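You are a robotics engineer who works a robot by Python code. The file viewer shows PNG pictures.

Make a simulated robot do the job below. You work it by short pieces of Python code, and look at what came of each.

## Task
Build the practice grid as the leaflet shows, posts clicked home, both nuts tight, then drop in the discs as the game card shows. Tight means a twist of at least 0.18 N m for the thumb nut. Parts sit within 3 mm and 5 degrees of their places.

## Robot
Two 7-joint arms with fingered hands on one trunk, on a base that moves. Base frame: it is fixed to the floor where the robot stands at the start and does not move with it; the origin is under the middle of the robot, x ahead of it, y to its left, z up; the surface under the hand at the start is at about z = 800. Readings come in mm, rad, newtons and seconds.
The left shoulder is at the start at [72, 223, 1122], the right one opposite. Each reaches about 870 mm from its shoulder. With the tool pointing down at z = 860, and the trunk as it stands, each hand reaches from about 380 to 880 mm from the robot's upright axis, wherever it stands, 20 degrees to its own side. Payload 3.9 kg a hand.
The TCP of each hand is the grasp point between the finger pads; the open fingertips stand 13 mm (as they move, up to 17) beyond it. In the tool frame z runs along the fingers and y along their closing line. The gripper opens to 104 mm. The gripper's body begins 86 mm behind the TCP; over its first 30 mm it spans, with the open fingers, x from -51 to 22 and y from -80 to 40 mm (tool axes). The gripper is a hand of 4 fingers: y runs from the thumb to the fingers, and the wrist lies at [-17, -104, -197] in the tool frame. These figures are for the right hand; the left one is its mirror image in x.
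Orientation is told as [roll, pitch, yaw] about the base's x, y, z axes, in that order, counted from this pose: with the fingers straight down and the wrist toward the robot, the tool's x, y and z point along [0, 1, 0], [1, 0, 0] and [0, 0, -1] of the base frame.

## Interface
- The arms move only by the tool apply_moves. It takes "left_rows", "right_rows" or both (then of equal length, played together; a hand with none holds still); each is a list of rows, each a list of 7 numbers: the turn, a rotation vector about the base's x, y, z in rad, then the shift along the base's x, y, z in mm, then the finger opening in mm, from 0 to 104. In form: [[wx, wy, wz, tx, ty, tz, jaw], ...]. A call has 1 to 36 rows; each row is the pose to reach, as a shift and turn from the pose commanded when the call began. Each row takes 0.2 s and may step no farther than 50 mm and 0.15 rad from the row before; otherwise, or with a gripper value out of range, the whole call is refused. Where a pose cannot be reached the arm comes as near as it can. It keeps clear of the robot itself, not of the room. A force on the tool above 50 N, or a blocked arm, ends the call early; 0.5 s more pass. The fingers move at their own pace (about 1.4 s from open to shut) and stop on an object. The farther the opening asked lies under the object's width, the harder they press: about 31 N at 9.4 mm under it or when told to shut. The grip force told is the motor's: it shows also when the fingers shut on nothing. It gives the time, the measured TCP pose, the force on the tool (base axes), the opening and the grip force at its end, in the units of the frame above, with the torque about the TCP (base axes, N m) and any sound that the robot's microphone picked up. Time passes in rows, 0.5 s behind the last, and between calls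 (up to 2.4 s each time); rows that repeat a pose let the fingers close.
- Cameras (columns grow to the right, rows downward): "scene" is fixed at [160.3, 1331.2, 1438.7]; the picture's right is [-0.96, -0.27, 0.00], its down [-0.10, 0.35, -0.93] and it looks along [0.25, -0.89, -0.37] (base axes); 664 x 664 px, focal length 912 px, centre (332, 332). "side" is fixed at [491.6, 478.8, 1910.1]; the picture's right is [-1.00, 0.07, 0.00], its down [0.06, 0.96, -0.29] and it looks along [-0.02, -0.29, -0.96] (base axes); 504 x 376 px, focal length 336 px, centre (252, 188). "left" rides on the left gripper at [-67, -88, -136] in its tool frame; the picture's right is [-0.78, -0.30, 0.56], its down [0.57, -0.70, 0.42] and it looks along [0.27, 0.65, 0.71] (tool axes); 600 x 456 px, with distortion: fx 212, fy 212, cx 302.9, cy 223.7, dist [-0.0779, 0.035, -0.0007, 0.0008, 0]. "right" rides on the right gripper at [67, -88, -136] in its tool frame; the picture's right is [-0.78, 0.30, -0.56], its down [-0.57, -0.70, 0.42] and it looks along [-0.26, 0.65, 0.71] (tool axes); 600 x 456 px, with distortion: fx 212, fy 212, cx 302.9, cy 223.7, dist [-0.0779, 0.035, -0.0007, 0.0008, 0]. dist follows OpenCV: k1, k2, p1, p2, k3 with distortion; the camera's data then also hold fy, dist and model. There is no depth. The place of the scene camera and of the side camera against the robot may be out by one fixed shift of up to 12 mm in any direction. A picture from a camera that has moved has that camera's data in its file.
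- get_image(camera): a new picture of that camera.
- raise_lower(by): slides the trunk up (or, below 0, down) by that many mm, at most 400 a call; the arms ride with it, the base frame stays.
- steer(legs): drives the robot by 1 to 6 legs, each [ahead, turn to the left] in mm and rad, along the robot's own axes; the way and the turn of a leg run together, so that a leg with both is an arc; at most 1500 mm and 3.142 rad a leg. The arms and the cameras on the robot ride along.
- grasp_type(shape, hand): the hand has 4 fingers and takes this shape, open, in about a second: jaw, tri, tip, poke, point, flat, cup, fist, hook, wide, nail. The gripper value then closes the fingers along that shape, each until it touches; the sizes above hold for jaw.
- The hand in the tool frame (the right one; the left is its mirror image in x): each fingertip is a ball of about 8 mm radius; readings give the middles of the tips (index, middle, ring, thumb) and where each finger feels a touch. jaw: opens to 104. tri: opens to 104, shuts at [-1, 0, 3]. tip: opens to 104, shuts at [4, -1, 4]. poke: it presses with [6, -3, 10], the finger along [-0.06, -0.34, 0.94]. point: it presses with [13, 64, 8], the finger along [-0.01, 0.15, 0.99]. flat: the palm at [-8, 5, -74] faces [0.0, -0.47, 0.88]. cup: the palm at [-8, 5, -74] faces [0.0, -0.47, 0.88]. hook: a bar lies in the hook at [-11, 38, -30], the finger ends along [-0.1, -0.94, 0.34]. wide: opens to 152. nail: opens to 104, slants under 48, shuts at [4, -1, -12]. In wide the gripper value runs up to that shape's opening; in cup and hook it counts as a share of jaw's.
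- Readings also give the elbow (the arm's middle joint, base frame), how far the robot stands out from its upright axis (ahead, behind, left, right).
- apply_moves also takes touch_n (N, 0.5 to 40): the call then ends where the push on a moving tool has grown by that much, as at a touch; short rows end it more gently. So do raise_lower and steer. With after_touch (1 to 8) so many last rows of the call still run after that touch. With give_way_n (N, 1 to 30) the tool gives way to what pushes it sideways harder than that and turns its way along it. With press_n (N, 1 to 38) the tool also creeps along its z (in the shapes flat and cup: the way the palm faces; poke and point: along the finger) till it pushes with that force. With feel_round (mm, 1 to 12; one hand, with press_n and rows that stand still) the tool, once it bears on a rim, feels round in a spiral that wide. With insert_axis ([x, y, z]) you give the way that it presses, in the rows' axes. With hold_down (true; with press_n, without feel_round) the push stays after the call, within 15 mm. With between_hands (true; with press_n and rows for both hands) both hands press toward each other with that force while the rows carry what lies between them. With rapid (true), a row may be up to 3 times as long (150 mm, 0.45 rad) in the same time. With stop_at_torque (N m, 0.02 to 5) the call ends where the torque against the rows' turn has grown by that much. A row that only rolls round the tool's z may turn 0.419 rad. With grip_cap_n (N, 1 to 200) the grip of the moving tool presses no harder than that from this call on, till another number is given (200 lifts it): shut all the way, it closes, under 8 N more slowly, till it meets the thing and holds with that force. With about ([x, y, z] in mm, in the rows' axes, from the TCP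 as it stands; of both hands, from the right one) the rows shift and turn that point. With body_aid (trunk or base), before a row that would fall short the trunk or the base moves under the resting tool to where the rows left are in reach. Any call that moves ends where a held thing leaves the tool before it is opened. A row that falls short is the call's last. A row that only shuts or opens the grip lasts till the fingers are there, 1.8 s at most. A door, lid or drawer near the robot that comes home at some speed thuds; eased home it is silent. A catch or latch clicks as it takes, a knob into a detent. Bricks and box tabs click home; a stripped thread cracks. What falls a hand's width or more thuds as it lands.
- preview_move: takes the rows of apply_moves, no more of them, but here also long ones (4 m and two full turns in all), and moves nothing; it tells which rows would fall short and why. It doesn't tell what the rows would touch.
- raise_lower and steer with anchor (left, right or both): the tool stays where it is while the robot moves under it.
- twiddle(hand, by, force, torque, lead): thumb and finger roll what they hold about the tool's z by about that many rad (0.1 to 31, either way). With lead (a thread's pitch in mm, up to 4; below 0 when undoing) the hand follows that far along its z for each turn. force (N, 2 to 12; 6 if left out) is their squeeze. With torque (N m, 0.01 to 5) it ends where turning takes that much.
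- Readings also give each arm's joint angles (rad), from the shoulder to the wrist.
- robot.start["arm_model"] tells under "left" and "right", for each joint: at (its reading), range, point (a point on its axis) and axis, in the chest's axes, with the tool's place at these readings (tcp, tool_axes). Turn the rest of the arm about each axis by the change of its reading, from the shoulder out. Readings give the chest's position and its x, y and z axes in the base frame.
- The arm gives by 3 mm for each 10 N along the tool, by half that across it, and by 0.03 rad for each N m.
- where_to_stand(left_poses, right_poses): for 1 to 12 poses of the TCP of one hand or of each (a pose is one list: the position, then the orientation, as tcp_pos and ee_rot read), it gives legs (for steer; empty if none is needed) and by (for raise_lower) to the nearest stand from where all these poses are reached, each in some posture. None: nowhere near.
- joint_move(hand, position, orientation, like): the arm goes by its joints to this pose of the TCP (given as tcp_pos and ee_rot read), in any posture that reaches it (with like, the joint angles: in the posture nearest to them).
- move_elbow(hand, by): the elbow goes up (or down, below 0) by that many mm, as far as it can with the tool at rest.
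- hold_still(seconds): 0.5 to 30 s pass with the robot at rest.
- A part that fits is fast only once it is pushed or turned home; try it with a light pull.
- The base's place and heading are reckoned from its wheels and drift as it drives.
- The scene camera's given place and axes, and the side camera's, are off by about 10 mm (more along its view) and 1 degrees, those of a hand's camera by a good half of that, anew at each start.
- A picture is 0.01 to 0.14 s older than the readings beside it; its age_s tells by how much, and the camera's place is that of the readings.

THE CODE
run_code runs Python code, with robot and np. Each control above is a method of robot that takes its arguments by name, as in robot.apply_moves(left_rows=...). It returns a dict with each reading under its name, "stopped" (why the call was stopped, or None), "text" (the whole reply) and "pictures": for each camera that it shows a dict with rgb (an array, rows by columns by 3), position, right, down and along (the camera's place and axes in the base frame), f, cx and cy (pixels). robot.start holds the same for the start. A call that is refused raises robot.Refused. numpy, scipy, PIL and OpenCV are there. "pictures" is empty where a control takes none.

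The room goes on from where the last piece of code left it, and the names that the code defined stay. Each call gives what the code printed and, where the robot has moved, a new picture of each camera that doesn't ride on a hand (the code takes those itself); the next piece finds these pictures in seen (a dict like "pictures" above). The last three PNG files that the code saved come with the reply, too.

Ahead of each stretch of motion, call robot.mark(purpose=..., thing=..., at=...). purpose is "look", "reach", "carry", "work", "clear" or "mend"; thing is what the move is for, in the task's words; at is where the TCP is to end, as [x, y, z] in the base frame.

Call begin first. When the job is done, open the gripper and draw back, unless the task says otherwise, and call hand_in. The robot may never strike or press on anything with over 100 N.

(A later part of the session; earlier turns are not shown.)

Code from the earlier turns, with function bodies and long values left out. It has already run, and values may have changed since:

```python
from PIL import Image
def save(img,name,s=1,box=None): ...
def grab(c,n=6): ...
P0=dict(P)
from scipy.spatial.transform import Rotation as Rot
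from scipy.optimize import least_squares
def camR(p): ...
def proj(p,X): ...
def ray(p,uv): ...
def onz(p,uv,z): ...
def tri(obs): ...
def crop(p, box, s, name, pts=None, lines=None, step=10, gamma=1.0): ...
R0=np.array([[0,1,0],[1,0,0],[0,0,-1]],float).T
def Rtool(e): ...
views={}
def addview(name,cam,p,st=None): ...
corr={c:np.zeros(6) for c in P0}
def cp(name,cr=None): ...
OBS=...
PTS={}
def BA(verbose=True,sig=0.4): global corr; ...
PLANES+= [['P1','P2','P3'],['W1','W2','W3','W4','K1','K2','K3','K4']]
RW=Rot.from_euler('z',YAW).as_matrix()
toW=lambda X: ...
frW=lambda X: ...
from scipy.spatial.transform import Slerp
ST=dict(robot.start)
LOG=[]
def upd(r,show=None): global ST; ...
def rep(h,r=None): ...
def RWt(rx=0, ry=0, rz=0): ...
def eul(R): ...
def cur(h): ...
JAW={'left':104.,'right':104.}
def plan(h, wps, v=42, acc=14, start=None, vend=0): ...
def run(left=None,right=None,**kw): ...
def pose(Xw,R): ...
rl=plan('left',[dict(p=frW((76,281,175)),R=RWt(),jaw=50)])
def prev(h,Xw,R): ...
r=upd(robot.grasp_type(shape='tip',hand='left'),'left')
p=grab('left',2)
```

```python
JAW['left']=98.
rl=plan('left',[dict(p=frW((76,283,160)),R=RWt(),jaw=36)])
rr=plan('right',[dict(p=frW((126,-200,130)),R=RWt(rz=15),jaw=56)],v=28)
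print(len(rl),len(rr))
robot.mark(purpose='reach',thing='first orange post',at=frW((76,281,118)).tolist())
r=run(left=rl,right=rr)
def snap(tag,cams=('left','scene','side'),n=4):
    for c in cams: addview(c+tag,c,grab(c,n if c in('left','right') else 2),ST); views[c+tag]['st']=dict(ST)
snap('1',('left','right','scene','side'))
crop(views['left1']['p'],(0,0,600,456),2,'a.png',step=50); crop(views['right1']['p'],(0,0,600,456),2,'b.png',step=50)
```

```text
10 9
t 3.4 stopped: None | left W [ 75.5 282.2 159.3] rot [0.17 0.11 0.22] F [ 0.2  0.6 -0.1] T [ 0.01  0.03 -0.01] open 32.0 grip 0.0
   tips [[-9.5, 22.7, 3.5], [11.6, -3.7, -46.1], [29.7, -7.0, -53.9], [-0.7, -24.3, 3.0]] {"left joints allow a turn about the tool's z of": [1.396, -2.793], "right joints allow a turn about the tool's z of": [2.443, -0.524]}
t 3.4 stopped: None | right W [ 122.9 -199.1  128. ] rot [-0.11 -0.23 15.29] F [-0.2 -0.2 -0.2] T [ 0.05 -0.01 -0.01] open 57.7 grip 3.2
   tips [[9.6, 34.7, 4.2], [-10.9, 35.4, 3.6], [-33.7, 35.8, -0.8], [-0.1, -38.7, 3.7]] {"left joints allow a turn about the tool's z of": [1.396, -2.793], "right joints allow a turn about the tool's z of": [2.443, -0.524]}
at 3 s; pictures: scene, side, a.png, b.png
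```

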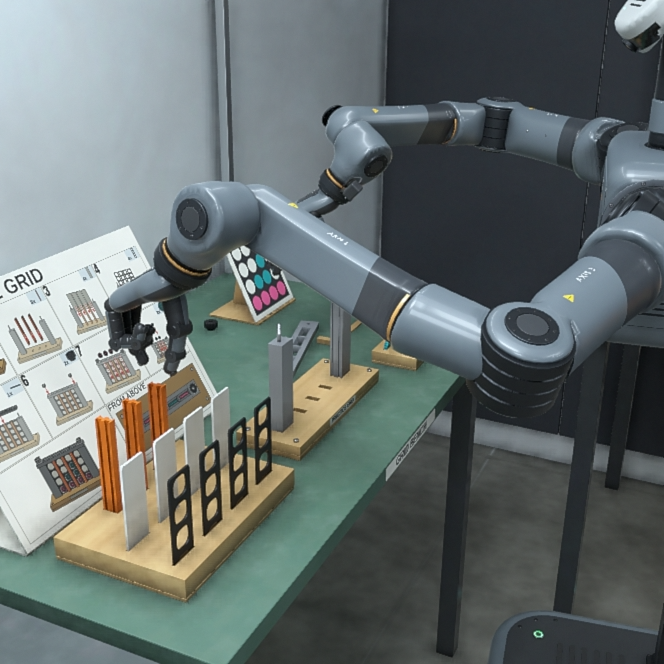

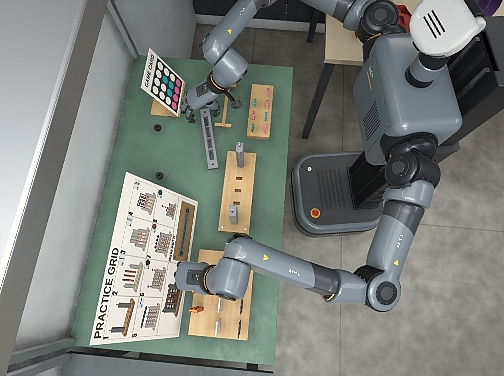

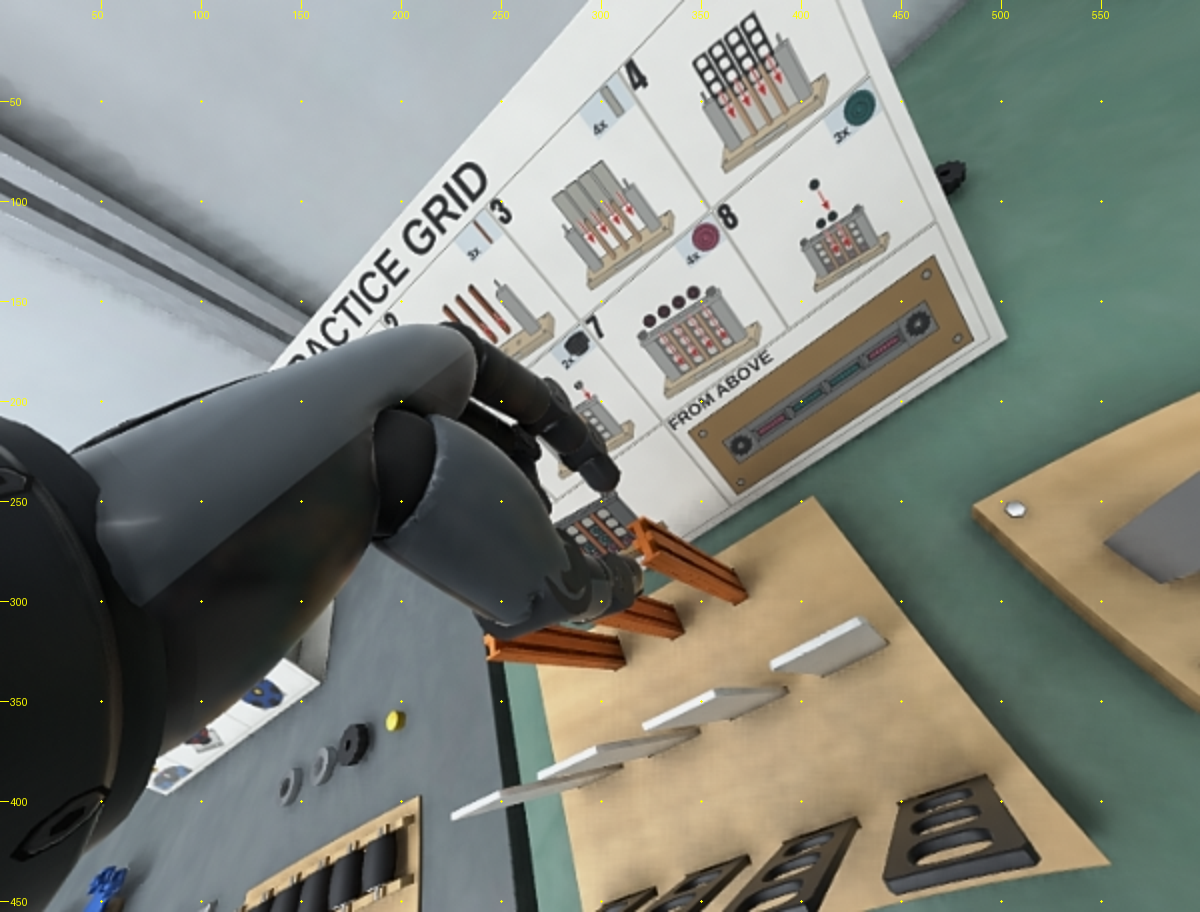

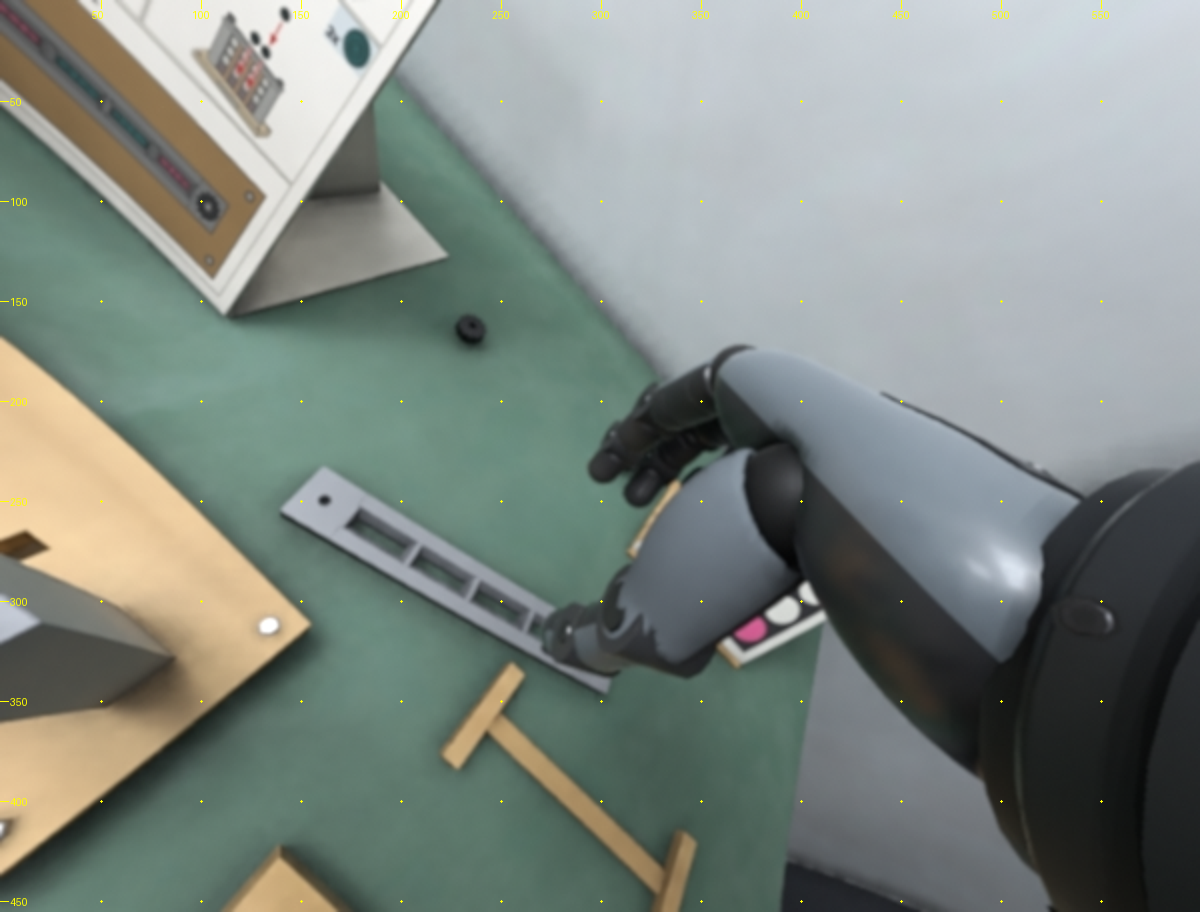

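```python
for n in ['left0','left1','right0','right1']:
    v=views[n]; p=v['p']; print(n,(p['position']-v['tcp'])@v['R'],(camR(p)@v['R']).round(4).tolist())
def mark(n,box,s,name,**k):
    p=cp(n); names=list(PTS); uv=proj(p,[PTS[a] for a in names]); z=(np.array([PTS[a] for a in names])-p['position'])@p['along']
    return crop(p,box,s,name,pts=uv[z>20],**k)
mark('left1',(300,235,460,375),8,'a.png'); mark('left1',(420,140,600,456),4,'b.png'); mark('right1',(0,130,250,456),4,'c.png')
```

```text
left0 [ -66.94  -88.26 -136.12] [[-0.7765, -0.295, 0.5568], [0.571, -0.7031, 0.4238], [0.2665, 0.6471, 0.7144]]
left1 [ -66.88  -87.67 -136.63] [[-0.7754, -0.2961, 0.5577], [0.5731, -0.7008, 0.4248], [0.2651, 0.649, 0.7131]]
right0 [  68.3   -88.34 -137.01] [[-0.7759, 0.2938, -0.5583], [-0.5721, -0.7006, 0.4265], [-0.2658, 0.6503, 0.7117]]
right1 [  68.08  -87.98 -135.69] [[-0.7753, 0.2956, -0.5581], [-0.5728, -0.7015, 0.4241], [-0.2661, 0.6485, 0.7132]]
at 3 s; pictures: a.png, b.png, c.png
```

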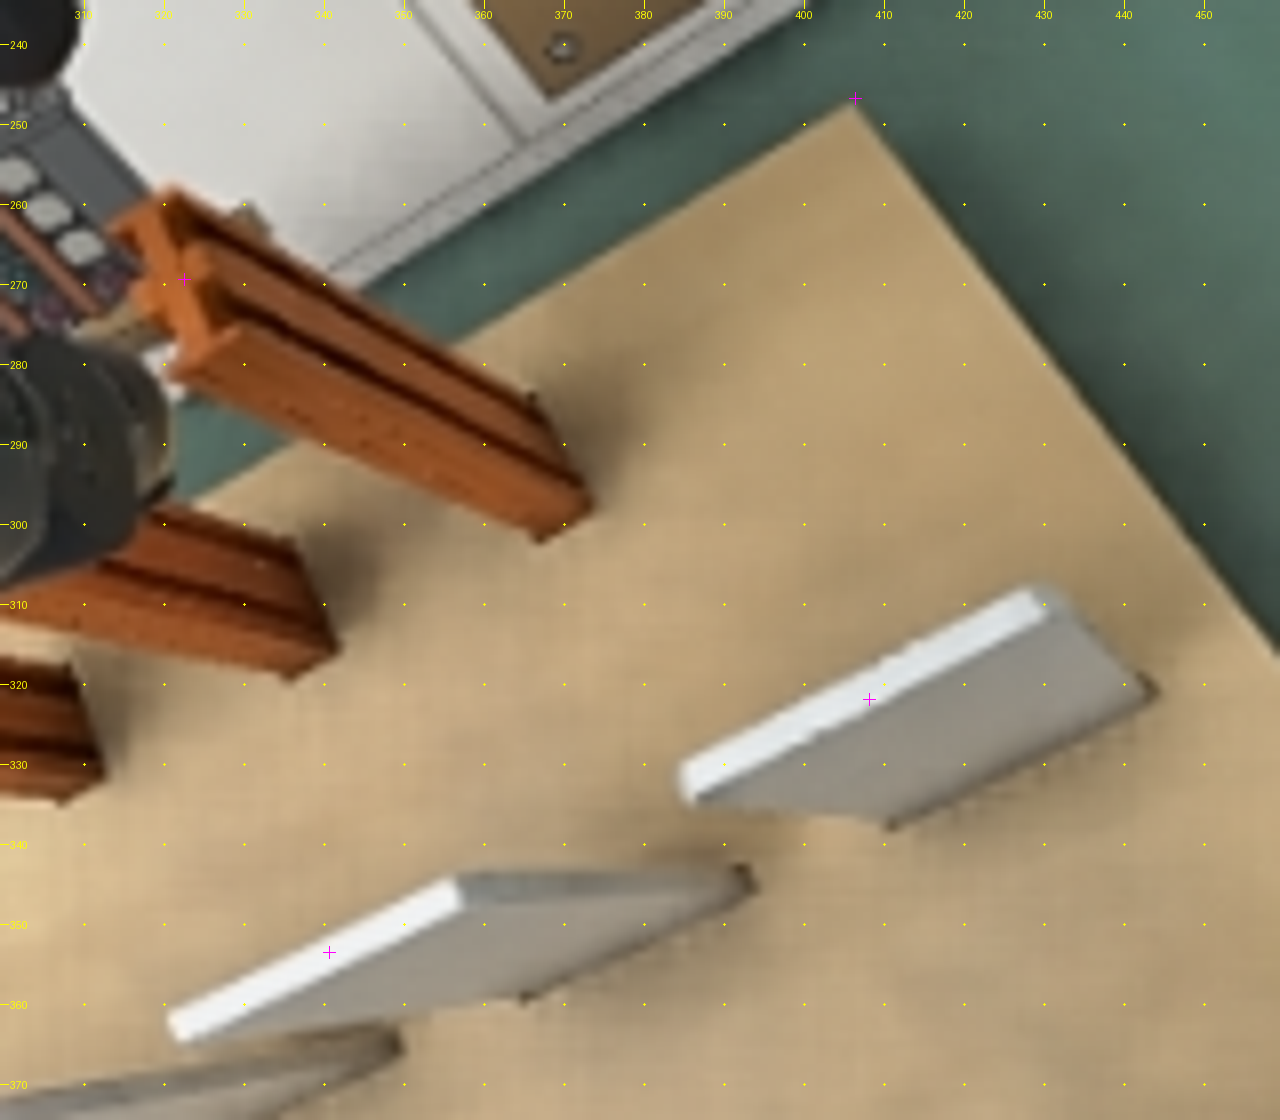

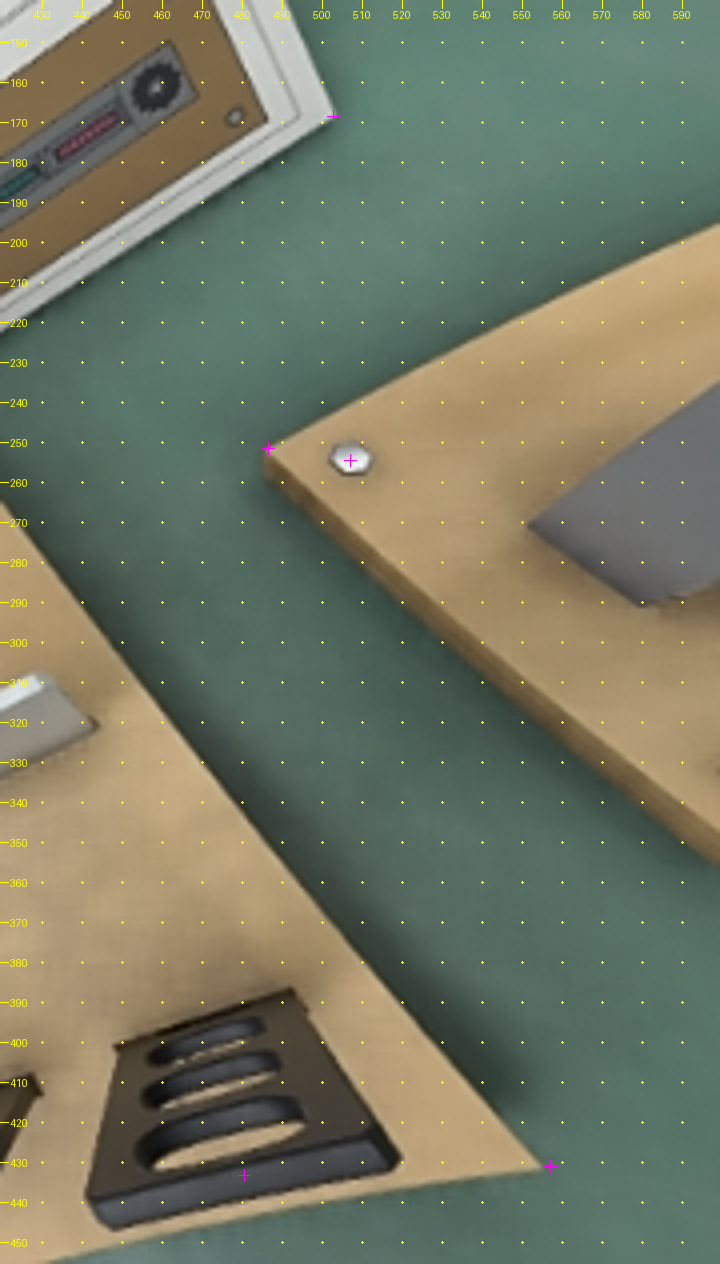

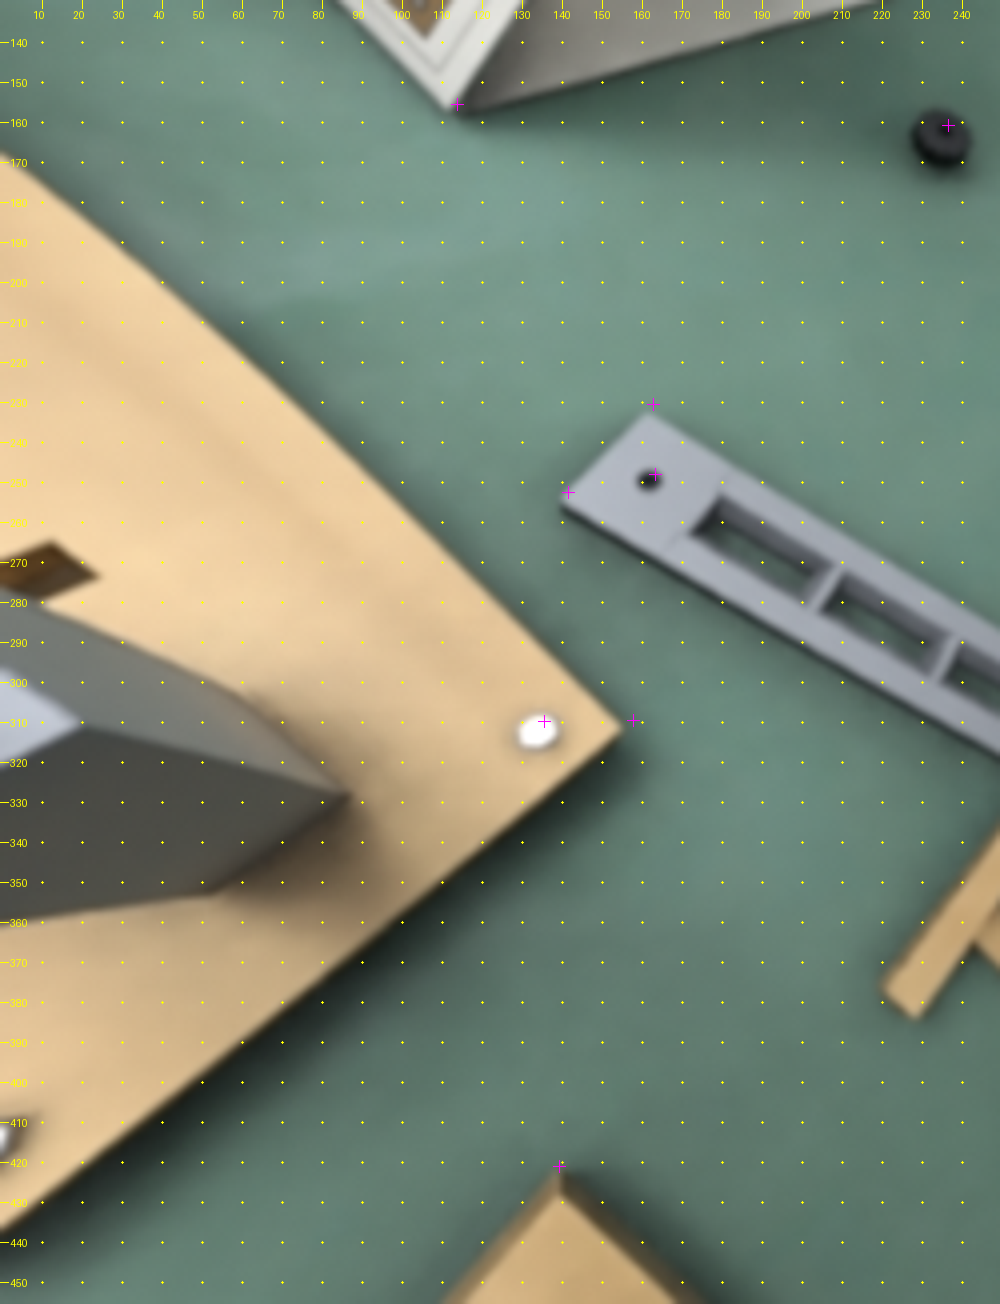

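```python
for c in P0: views[c+'0']['st']=dict(robot.start)
def circle3(p,C,r):
    d=C-p['position']; d/=np.linalg.norm(d); a=np.cross(d,[0.3,0.2,1]); a/=np.linalg.norm(a); b=np.cross(d,a); t=np.linspace(0,2*np.pi,30)[:,None]
    return proj(p,C+r*(a*np.cos(t)+b*np.sin(t)))
def tipsB(st,h): return np.array(st[h+'_tcp_pos'])+np.array(st[h+'_fingertips'])@Rtool(st[h+'_ee_rot']).T
def tipl(n,h,r=8): 
    p=cp(n); return [circle3(p,C,r) for C in tipsB(views[n]['st'],h)]
def sheet(ims,name,cols=2):
    w=max(i.width for i in ims);h=max(i.height for i in ims);rows=(len(ims)+cols-1)//cols
    S=Image.new('RGB',(w*cols,h*rows))
    for k,i in enumerate(ims): S.paste(i,((k%cols)*w,(k//cols)*h))
    S.save(name)
sheet([crop(cp('left1'),(270,210,340,320),7,None,lines=tipl('left1','left'),gamma=.55),crop(cp('left0'),(250,180,350,370),5,None,lines=tipl('left0','left'),gamma=.55)],'a.png')
sheet([crop(cp('scene1'),(100,310,200,390),7,None,lines=tipl('scene1','left'),gamma=.6),crop(cp('scene0'),(225,130,385,260),4,None,lines=tipl('scene0','left')+tipl('scene0','right'),gamma=.6),
 crop(cp('side0'),(160,90,230,125),10,None,lines=tipl('side0','right'),gamma=.6),crop(cp('side1'),(170,85,250,135),8,None,lines=tipl('side1','right'),gamma=.6)],'b.png')
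sheet([crop(cp('right1'),(260,200,350,350),6,None,lines=tipl('right1','right'),gamma=.55),crop(cp('right0'),(250,190,350,375),5,None,lines=tipl('right0','right'),gamma=.55)],'c.png')
```

```text
at 3 s; pictures: a.png, b.png, c.png
```

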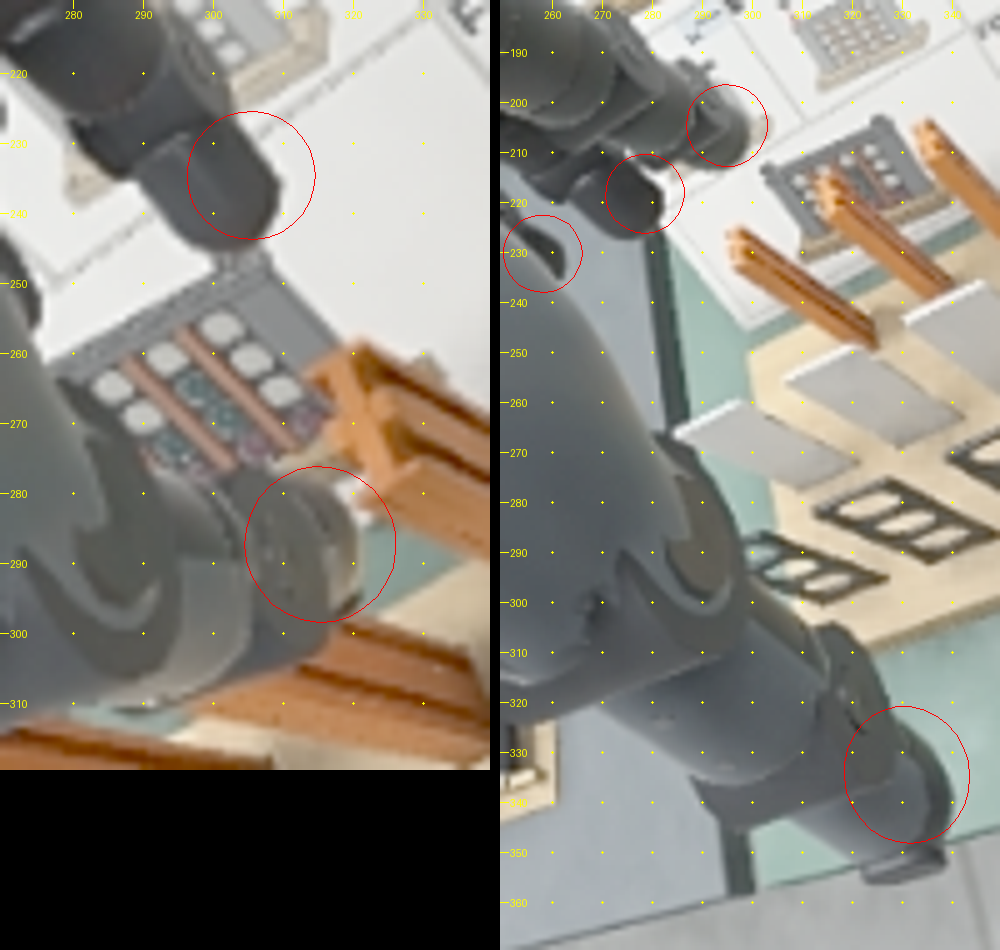

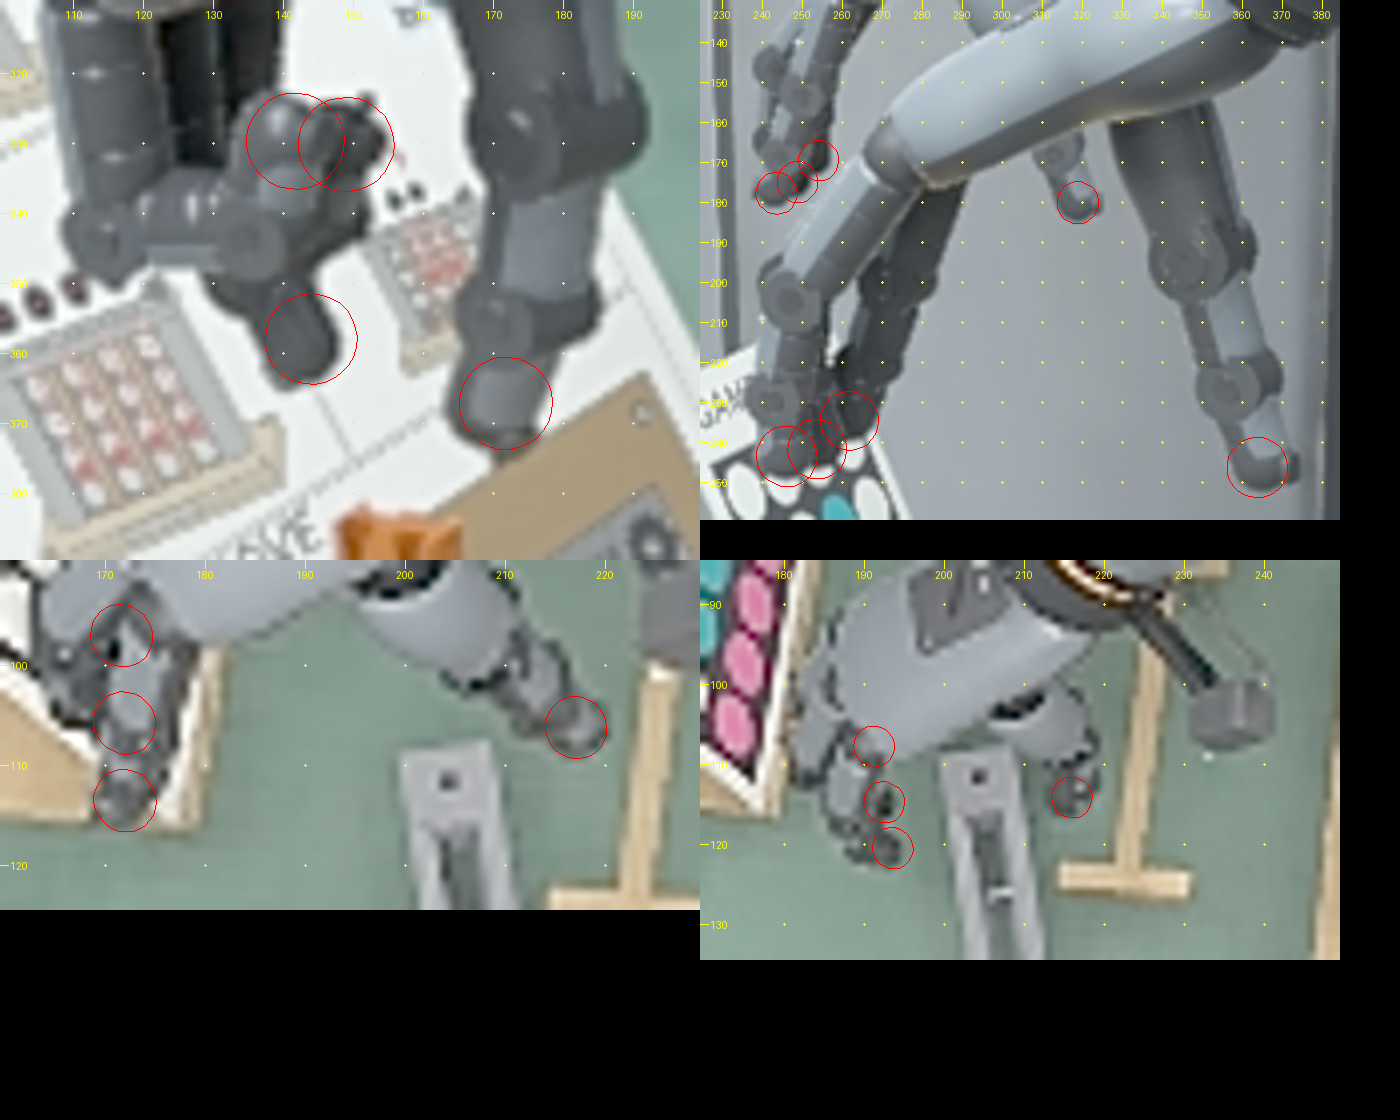

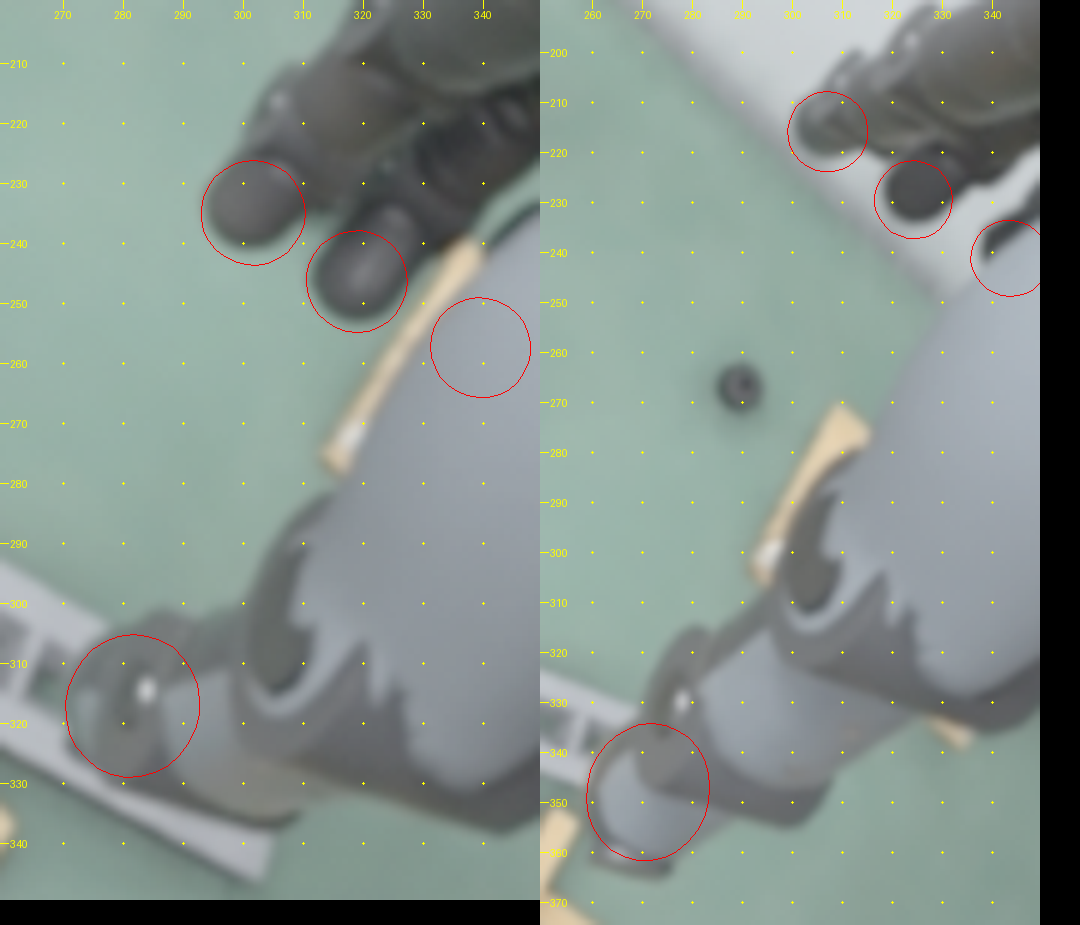

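```python
def orth(M): u,s,vt=np.linalg.svd(M); return u@vt
MNT={'left':(np.array([-67.3,-88.1,-136.3]),orth(np.array([[-0.7758,-0.2951,0.5577],[0.5722,-0.7015,0.4248],[0.2659,0.6487,0.7131]]))),
     'right':(np.array([67.3,-88.1,-136.3]),orth(np.array([[-0.7758,0.2951,-0.5577],[-0.5722,-0.7015,0.4248],[-0.2659,0.6487,0.7131]])))}
def tcp_from_cam(p,h):
    R=camR(p).T@MNT[h][1]; return p['position']-R@MNT[h][0],R
def toolcam(h,cr=None,p=None):
    p=dict(p or P0[h]); c=(cr or corr)[h]; M=MNT[h][1]
    p['position']=MNT[h][0]+M.T@c[3:]; p['right'],p['down'],p['along']=Rot.from_rotvec(c[:3]).as_matrix()@M
    return p
vcorr={}
def cp(name,cr=None,vc=None):
    v=views[name]; p=dict(v['p']); c=(cr or corr)[v['cam']]+(vcorr if vc is None else vc).get(name,0)
    M=camR(p); p['position']=p['position']+M.T@c[3:]
    p['right'],p['down'],p['along']=Rot.from_rotvec(c[:3]).as_matrix()@M
    return p
OBS['left1']=dict(kBR=(406,247.3),kFR=(555.3,431.2),BL=(486,252.3),sBL=(507,254.2),lBR=(503.3,168.8),P1=(321.6,269.7),W1=(408,320.5),W2=(338.8,354),K1=(480,434.7))
OBS['right1']=dict(lBR=(112.5,157.7),N1=(235.3,162.3),r1b=(161.8,232),r1f=(139.7,254.3),H1=(161.8,249.4),sBR=(134,312.2),BR=(155.5,311.5),dBL=(139.7,427.7),r2f=(304,346.3))
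OBS['right1'].pop('r2f')
OBS['right0'].pop('dBL',None); OBS['scene0'].pop('dBL',None)
TIPOBS=[('left',robot.start['left_fingertips'][0],(292.7,206.4),.6),('left',robot.start['left_fingertips'][1],(275.6,220.5),.6),('left',[-9.5,22.7,3.5],(301.7,237.8),1.5),
        ('right',robot.start['right_fingertips'][0],(307.2,214.3),.6),('right',robot.start['right_fingertips'][1],(324.7,227.3),.6),('right',[9.6,34.7,4.2],(301.3,233.6),1),('right',[-10.9,35.4,3.6],(319.3,245.3),1)]
s0=views['scene0']['st']; s1=views['scene1']['st']
KNOWN=[('scene0',tipsB(s0,'right')[0],(243.3,177.3),.8),('scene0',tipsB(s0,'right')[3],(318.8,180),.8),('scene0',tipsB(s0,'left')[3],(364,246),1),('scene0',tipsB(s0,'left')[0],(261,234),1),
       ('scene0',tipsB(s1,'left')[0],(142.3,358.3),1),('scene0',tipsB(s1,'left')[3],(170,366.7),1),('side0',tipsB(s1,'right')[0],(192.7,120.5),.6),('side0',tipsB(s1,'right')[3],(216,113.7),.6),('side0',tipsB(s0,'right')[3],(217,106.2),.6)]
def BA(verbose=True,sig=0.4,pts=True):
    global corr,vcorr
    names=sorted({k for o in OBS.values() for k in o}); names=[n for n in names if sum(n in o for o in OBS.values())>=2]
    for n in names:
        if n not in PTS: PTS[n]=tri([(cp(v),np.array(o[n])) for v,o in OBS.items() if n in o])[0]
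    cams=list(corr); hv=[v for v in OBS if views[v]['cam'] in('left','right')]; o2=24+6*len(hv)
    x0=np.concatenate([corr[c] for c in cams]+[vcorr.get(v,np.zeros(6)) for v in hv]+[PTS[n] for n in names]); idx={n:i for i,n in enumerate(names)}
    def res(x,detail=False):
        cr={c:x[6*i:6*i+6] for i,c in enumerate(cams)}; vc={c:x[24+6*i:30+6*i] for i,c in enumerate(hv)}; X=x[o2:].reshape(-1,3); r=[];D={}
        C={v:cp(v,cr,vc) for v in OBS}
        for v,o in OBS.items():
            ns=[n for n in o if n in idx]
            e=proj(C[v],X[[idx[n] for n in ns]])-np.array([o[n] for n in ns]); r.append(e.ravel()/sig); D[v]=dict(zip(ns,e))
        D['tips']={};D['known']={}
        for i,(h,T,uv,sg) in enumerate(TIPOBS): e=proj(toolcam(h,cr),T)[0]-uv; r.append(e/sg); D['tips'][i]=e
        for i,(v,T,uv,sg) in enumerate(KNOWN): e=proj(C[v],T)[0]-uv; r.append(e/sg); D['known'][i]=e
        for c in cams:
            k=1 if c in('scene','side') else .55
            r.append(cr[c][:3]/(0.012*k)); r.append(cr[c][3:]/((10 if k==1 else 4)))
        for v in hv: r.append(vc[v][:3]/0.001); r.append(vc[v][3:]/0.3)
        for pl in PLANES:
            z=np.array([X[idx[n],2] for n in pl if n in idx]); r.append((z-z.mean())/0.15)
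        return D if detail else np.concatenate(r)
    s=least_squares(res,x0,x_scale='jac',loss='soft_l1',f_scale=2)
    corr={c:s.x[6*i:6*i+6] for i,c in enumerate(cams)}; vcorr.update({c:s.x[24+6*i:30+6*i] for i,c in enumerate(hv)})
    for n in names: PTS[n]=s.x[o2:].reshape(-1,3)[idx[n]]
    if verbose:
        for c in cams: print(c,np.degrees(corr[c][:3]),corr[c][3:])
        for c in hv: print(c,np.degrees(vcorr[c][:3]),vcorr[c][3:])
        D=res(s.x,True)
        for v in D: print(v,'rms',np.sqrt(np.mean([e@e for e in D[v].values()])).round(2),{n:e.round(1).tolist() for n,e in D[v].items() if e@e>0.8})
        if pts:
            for n in names: print(n,toW(PTS[n]).round(1),end='; ')
BA()
for h in('left','right'):
    a,b=tcp_from_cam(views[h+'1']['p'],h); print(h,toW(a),toW(cur(h)[0]))
```

```text
scene [ 0.86 -0.4   0.55] [ 4.07 -3.31  5.05]
side [ 0.11 -0.57 -0.39] [ -6.01 -12.72  10.96]
left [-0.12  0.24 -0.59] [2.3  4.91 2.48]
right [-0.2  -0.02  0.23] [ 4.28 -2.17  1.36]
right0 [0.06 0.02 0.05] [-0.04  0.34 -0.07]
left0 [-0.01  0.02 -0.02] [-0.12 -0.01  0.02]
left1 [ 0.03 -0.01  0.01] [ 0.16  0.17 -0.02]
right1 [-0.07 -0.04 -0.04] [ 0.19 -0.37  0.08]
scene0 rms 0.35 {}
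side0 rms 0.44 {'W1': [0.1, -1.1], 'K4': [-0.7, 1.1]}
right0 rms 0.25 {}
left0 rms 0.3 {'r1b': [-0.2, -0.9]}
left1 rms 0.26 {}
right1 rms 0.19 {}
tips rms 1.02 {2: [0.1, -2.4]}
known rms 0.55 {5: [0.8, 0.5]}
BL [ 49.9 139.5  -0.2]; BR [  49.5 -141.5   -0.2]; FL [-50.9 140.4  -0.2]; FR [ -51.5 -141.5   -0.2]; H1 [ 96.5 -90.  -10.5]; H2 [ 149.8 -289.4  -10.5]; K1 [-49.9 239.  112.8]; K2 [-49.3 299.1 112.7]; K3 [-48.7 358.6 112.8]; K4 [-48.8 418.7 112.7]; N1 [272.7 -33.2  -6.3]; N2 [ 310.8 -211.8   -6.3]; P1 [ 75.6 279.4 127.6]; P2 [ 76.  329.  127.5]; P3 [ 75.5 379.8 127.6]; S1 [-1.  43.2 -0.2]; S2 [-1.  -0.4 -0.2]; S3 [ -1.2 -44.2  -0.2]; U1bl [  9.7 115.2 132. ]; U1fl [-10.7 114.3 131.9]; U1fr [-11.5  83.3 131.9]; U2bl [ 10.4 -82.8 132. ]; U2fl [-10.3 -83.4 132. ]; U2fr [ -11.  -115.9  132. ]; W1 [ 10.4 239.2 112.7]; W2 [ 11.1 299.6 112.8]; W3 [ 10.6 359.7 112.7]; W4 [ 10.8 419.6 112.8]; dBL [ -11.7 -207.7   -7.1]; kBL [100.7 455.5   8. ]; kBR [100.6 204.7   8. ]; kFL [-74.8 455.7   8. ]; kFR [-75.  205.2   8. ]; lBR [130.7  45.3 -18.1]; lTR [280.7  45.7 243.5]; r1b [109.8 -72.1 -10.5]; r1f [ 76.8 -81.1 -10.5]; r2b [ 169.6 -299.   -10.5]; r2f [ 136.1 -306.8  -10.5]; sBL [ 37.8 127.9   1.2]; sBR [  37.2 -128.8    1.2]; sFL [-38.3 127.8   1.2]; sFR [ -39.2 -128.7    1.2]; st1 [ -0.9 103.5 158.6]; left [ 76.02 282.55 159.61] [ 75.51 282.24 159.28]
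right [ 122.78 -198.39  127.37] [ 122.89 -199.11  127.98]
at 3 s; pictures: none, as the robot has not moved
```

```python
d=(PTS['BL']-PTS['BR']+PTS['FL']-PTS['FR'])+(PTS['sBL']-PTS['sBR']+PTS['sFL']-PTS['sFR']); YAW=-np.arctan2(d[0],d[1]); print('yaw',np.degrees(YAW))
RW=Rot.from_euler('z',YAW).as_matrix(); OW=np.mean([PTS[k] for k in['BL','BR','FL','FR','sBL','sBR','sFL','sFR','S1','S2','S3']],0); OW[2]=PTS['S2'][2]; print(OW)
for n in sorted(PTS): print(n,toW(PTS[n]).round(1),end='; ')
def onW(v,uv,z): return toW(onz(cp(v) if isinstance(v,str) else v,uv,OW[2]+z))
print()
zt=toW(PTS['P1'])[2]; zk=toW(PTS['kBR'])[2]; zp=toW(PTS['W1'])[2]
print('post top',[onW('left1',q,zt)[:2].round(1).tolist() for q in[(320.5,281.7),(329.3,276),(321.3,257.7),(313.2,263)]])
print('post foot',[onW('left1',q,zk)[:2].round(1).tolist() for q in[(367,302.7),(374,298),(366,283.3)]])
print('W1 top',[onW('left1',q,zp)[:2].round(1).tolist() for q in[(384,330.3),(386,335),(428.3,307.7),(431,311.8)]])
print('W1 slot',[onW('left1',q,zk)[:2].round(1).tolist() for q in[(410.7,338.7),(444.7,321),(442.7,318)]])
crop(cp('left1'),(305,250,345,290),24,'a.png',step=5,gamma=.8); crop(cp('right0'),(110,350,170,405),18,'b.png',step=5); crop(cp('left1'),(420,125,495,200),14,'c.png',step=0)
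```

```text
yaw -9.408597220892052
[513.45 143.78 821.3 ]
BL [ 50.4 140.2   0. ]; BR [  50.6 -140.8   -0. ]; FL [-50.4 140.9   0. ]; FR [ -50.4 -141.     0. ]; H1 [ 97.5 -89.2 -10.3]; H2 [ 151.2 -288.5  -10.3]; K1 [-49.7 239.5 113. ]; K2 [-49.2 299.5 112.9]; K3 [-48.8 359.1 113. ]; K4 [-49.  419.2 112.9]; N1 [273.5 -32.   -6.1]; N2 [ 312.  -210.5   -6.1]; P1 [ 75.7 280.1 127.8]; P2 [ 76.  329.7 127.8]; P3 [ 75.3 380.6 127.8]; S1 [-0.3 43.8 -0. ]; S2 [-0.2  0.1  0. ]; S3 [ -0.3 -43.6  -0. ]; U1bl [ 10.2 115.8 132.2]; U1fl [-10.2 114.8 132.2]; U1fr [-11.   83.8 132.1]; U2bl [ 11.3 -82.2 132.2]; U2fl [ -9.4 -82.8 132.2]; U2fr [  -9.9 -115.4  132.2]; W1 [ 10.6 239.8 112.9]; W2 [ 11.2 300.2 113. ]; W3 [ 10.5 360.3 112.9]; W4 [ 10.6 420.2 113. ]; dBL [ -10.5 -207.2   -6.9]; kBL [100.4 456.3   8.2]; kBR [100.9 205.5   8.2]; kFL [-75.1 456.1   8.2]; kFR [-74.7 205.6   8.2]; lBR [131.3  46.2 -17.9]; lTR [281.3  46.9 243.7]; r1b [110.8 -71.3 -10.3]; r1f [ 77.8 -80.3 -10.3]; r2b [ 171.  -298.1  -10.3]; r2f [ 137.6 -305.9  -10.3]; sBL [ 38.3 128.5   1.4]; sBR [  38.3 -128.1    1.4]; sFL [-37.8 128.3   1.4]; sFR [ -38.1 -128.2    1.4]; st1 [ -0.3 104.1 158.8]; 
post top [[66.3, 285.6], [66.4, 275.8], [86.3, 275.8], [86.5, 285.4]]
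post foot [[64.8, 286.3], [65.6, 275.2], [87.4, 275.2]]
W1 top [[12.1, 258.7], [8.8, 259.0], [12.0, 222.8], [9.0, 222.8]]
W1 slot [[8.2, 260.9], [9.2, 220.2], [12.4, 220.1]]
at 3 s; pictures: a.png, b.png, c.png
```

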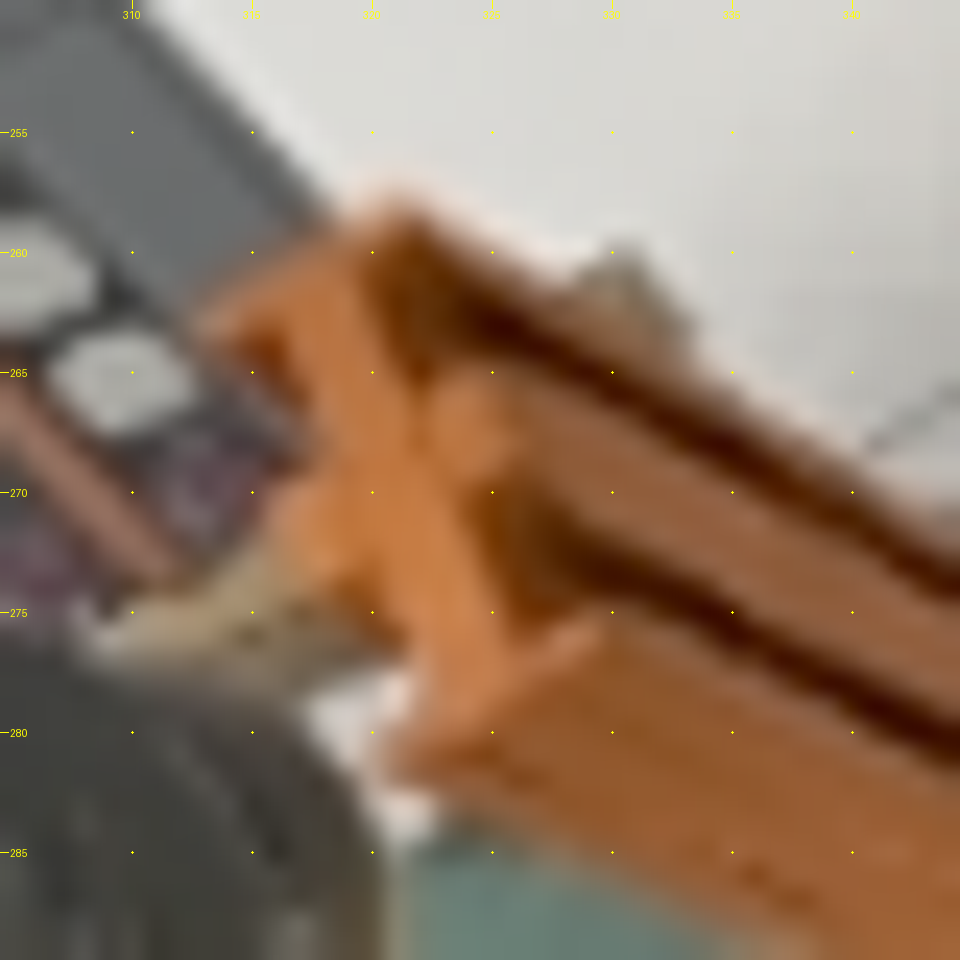

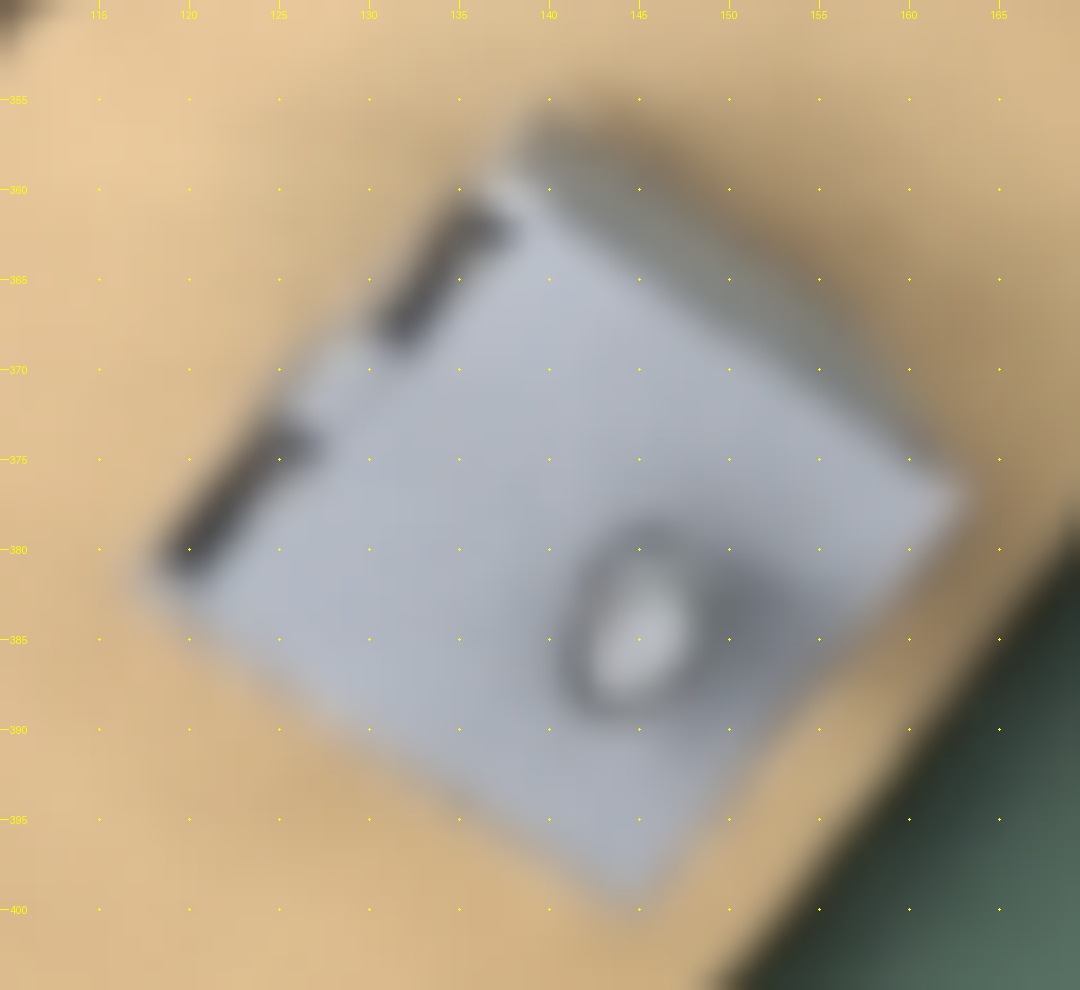

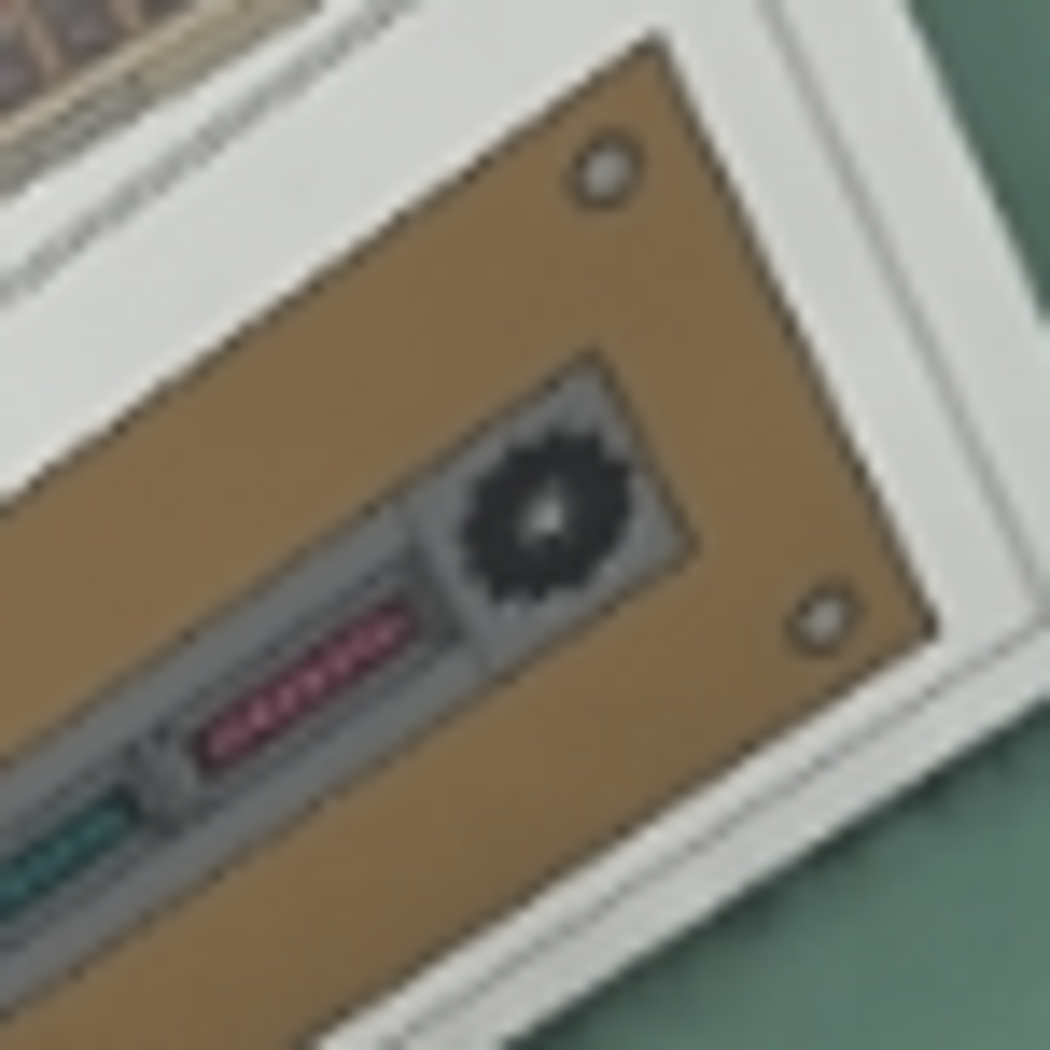

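```python
def tcp_for(Gw,R,off): return frW(Gw)-R@np.array(off,float)
def fresh(h):
    # pose from the camera's data, averaged with the last reading
    p=robot.get_image(camera=h)['pictures'][h]; a,Ra=tcp_from_cam(p,h); b,Rb=cur(h)
    w=0.5 if np.linalg.norm(a-b)<1.6 else 1.0
    return w*a+(1-w)*b,orth(w*Ra+(1-w)*Rb)
Rp=RWt(rz=12.7); OFFP=(-4.8,-0.8,3.3)
g=tcp_for((76.2,280.6,117),Rp,OFFP)
rows=plan('left',[dict(p=g+[0,0,20],R=Rp,r=10),dict(p=g)],v=14,acc=8,start=fresh('left'))
print(len(rows),toW(g))
robot.mark(purpose='reach',thing='first orange post',at=g.tolist())
r=run(left=rows)
snap('2',('left','scene'))
def tipW(h,st=None): return toW(tipsB(st or ST,h))
print(tipW('left')[[0,3]])
sheet([crop(cp('left2'),(270,210,420,360),5,None,lines=tipl('left2','left',7),gamma=.7),crop(cp('scene2'),(100,330,220,450),6,None,lines=tipl('scene2','left',7),gamma=.7)],'a.png')
```

```text
5 [ 75.93 285.46 120.3 ]
t 4.8 stopped: None | left W [ 75.  285.6 119.8] rot [ 0.    0.06 12.33] F [0.3 0.  0.6] T [-0.    0.01  0.05] open 34.1 grip 0.1
   tips [[-8.6, 25.1, 5.0], [10.9, -3.4, -45.7], [29.7, -7.0, -53.9], [-0.1, -26.4, 3.3]] {"left joints allow a turn about the tool's z of": [1.571, -2.443]}
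[[101.32 282.58 114.77]
 [ 49.19 279.88 116.53]]
at 5 s; pictures: scene, side, a.png
```

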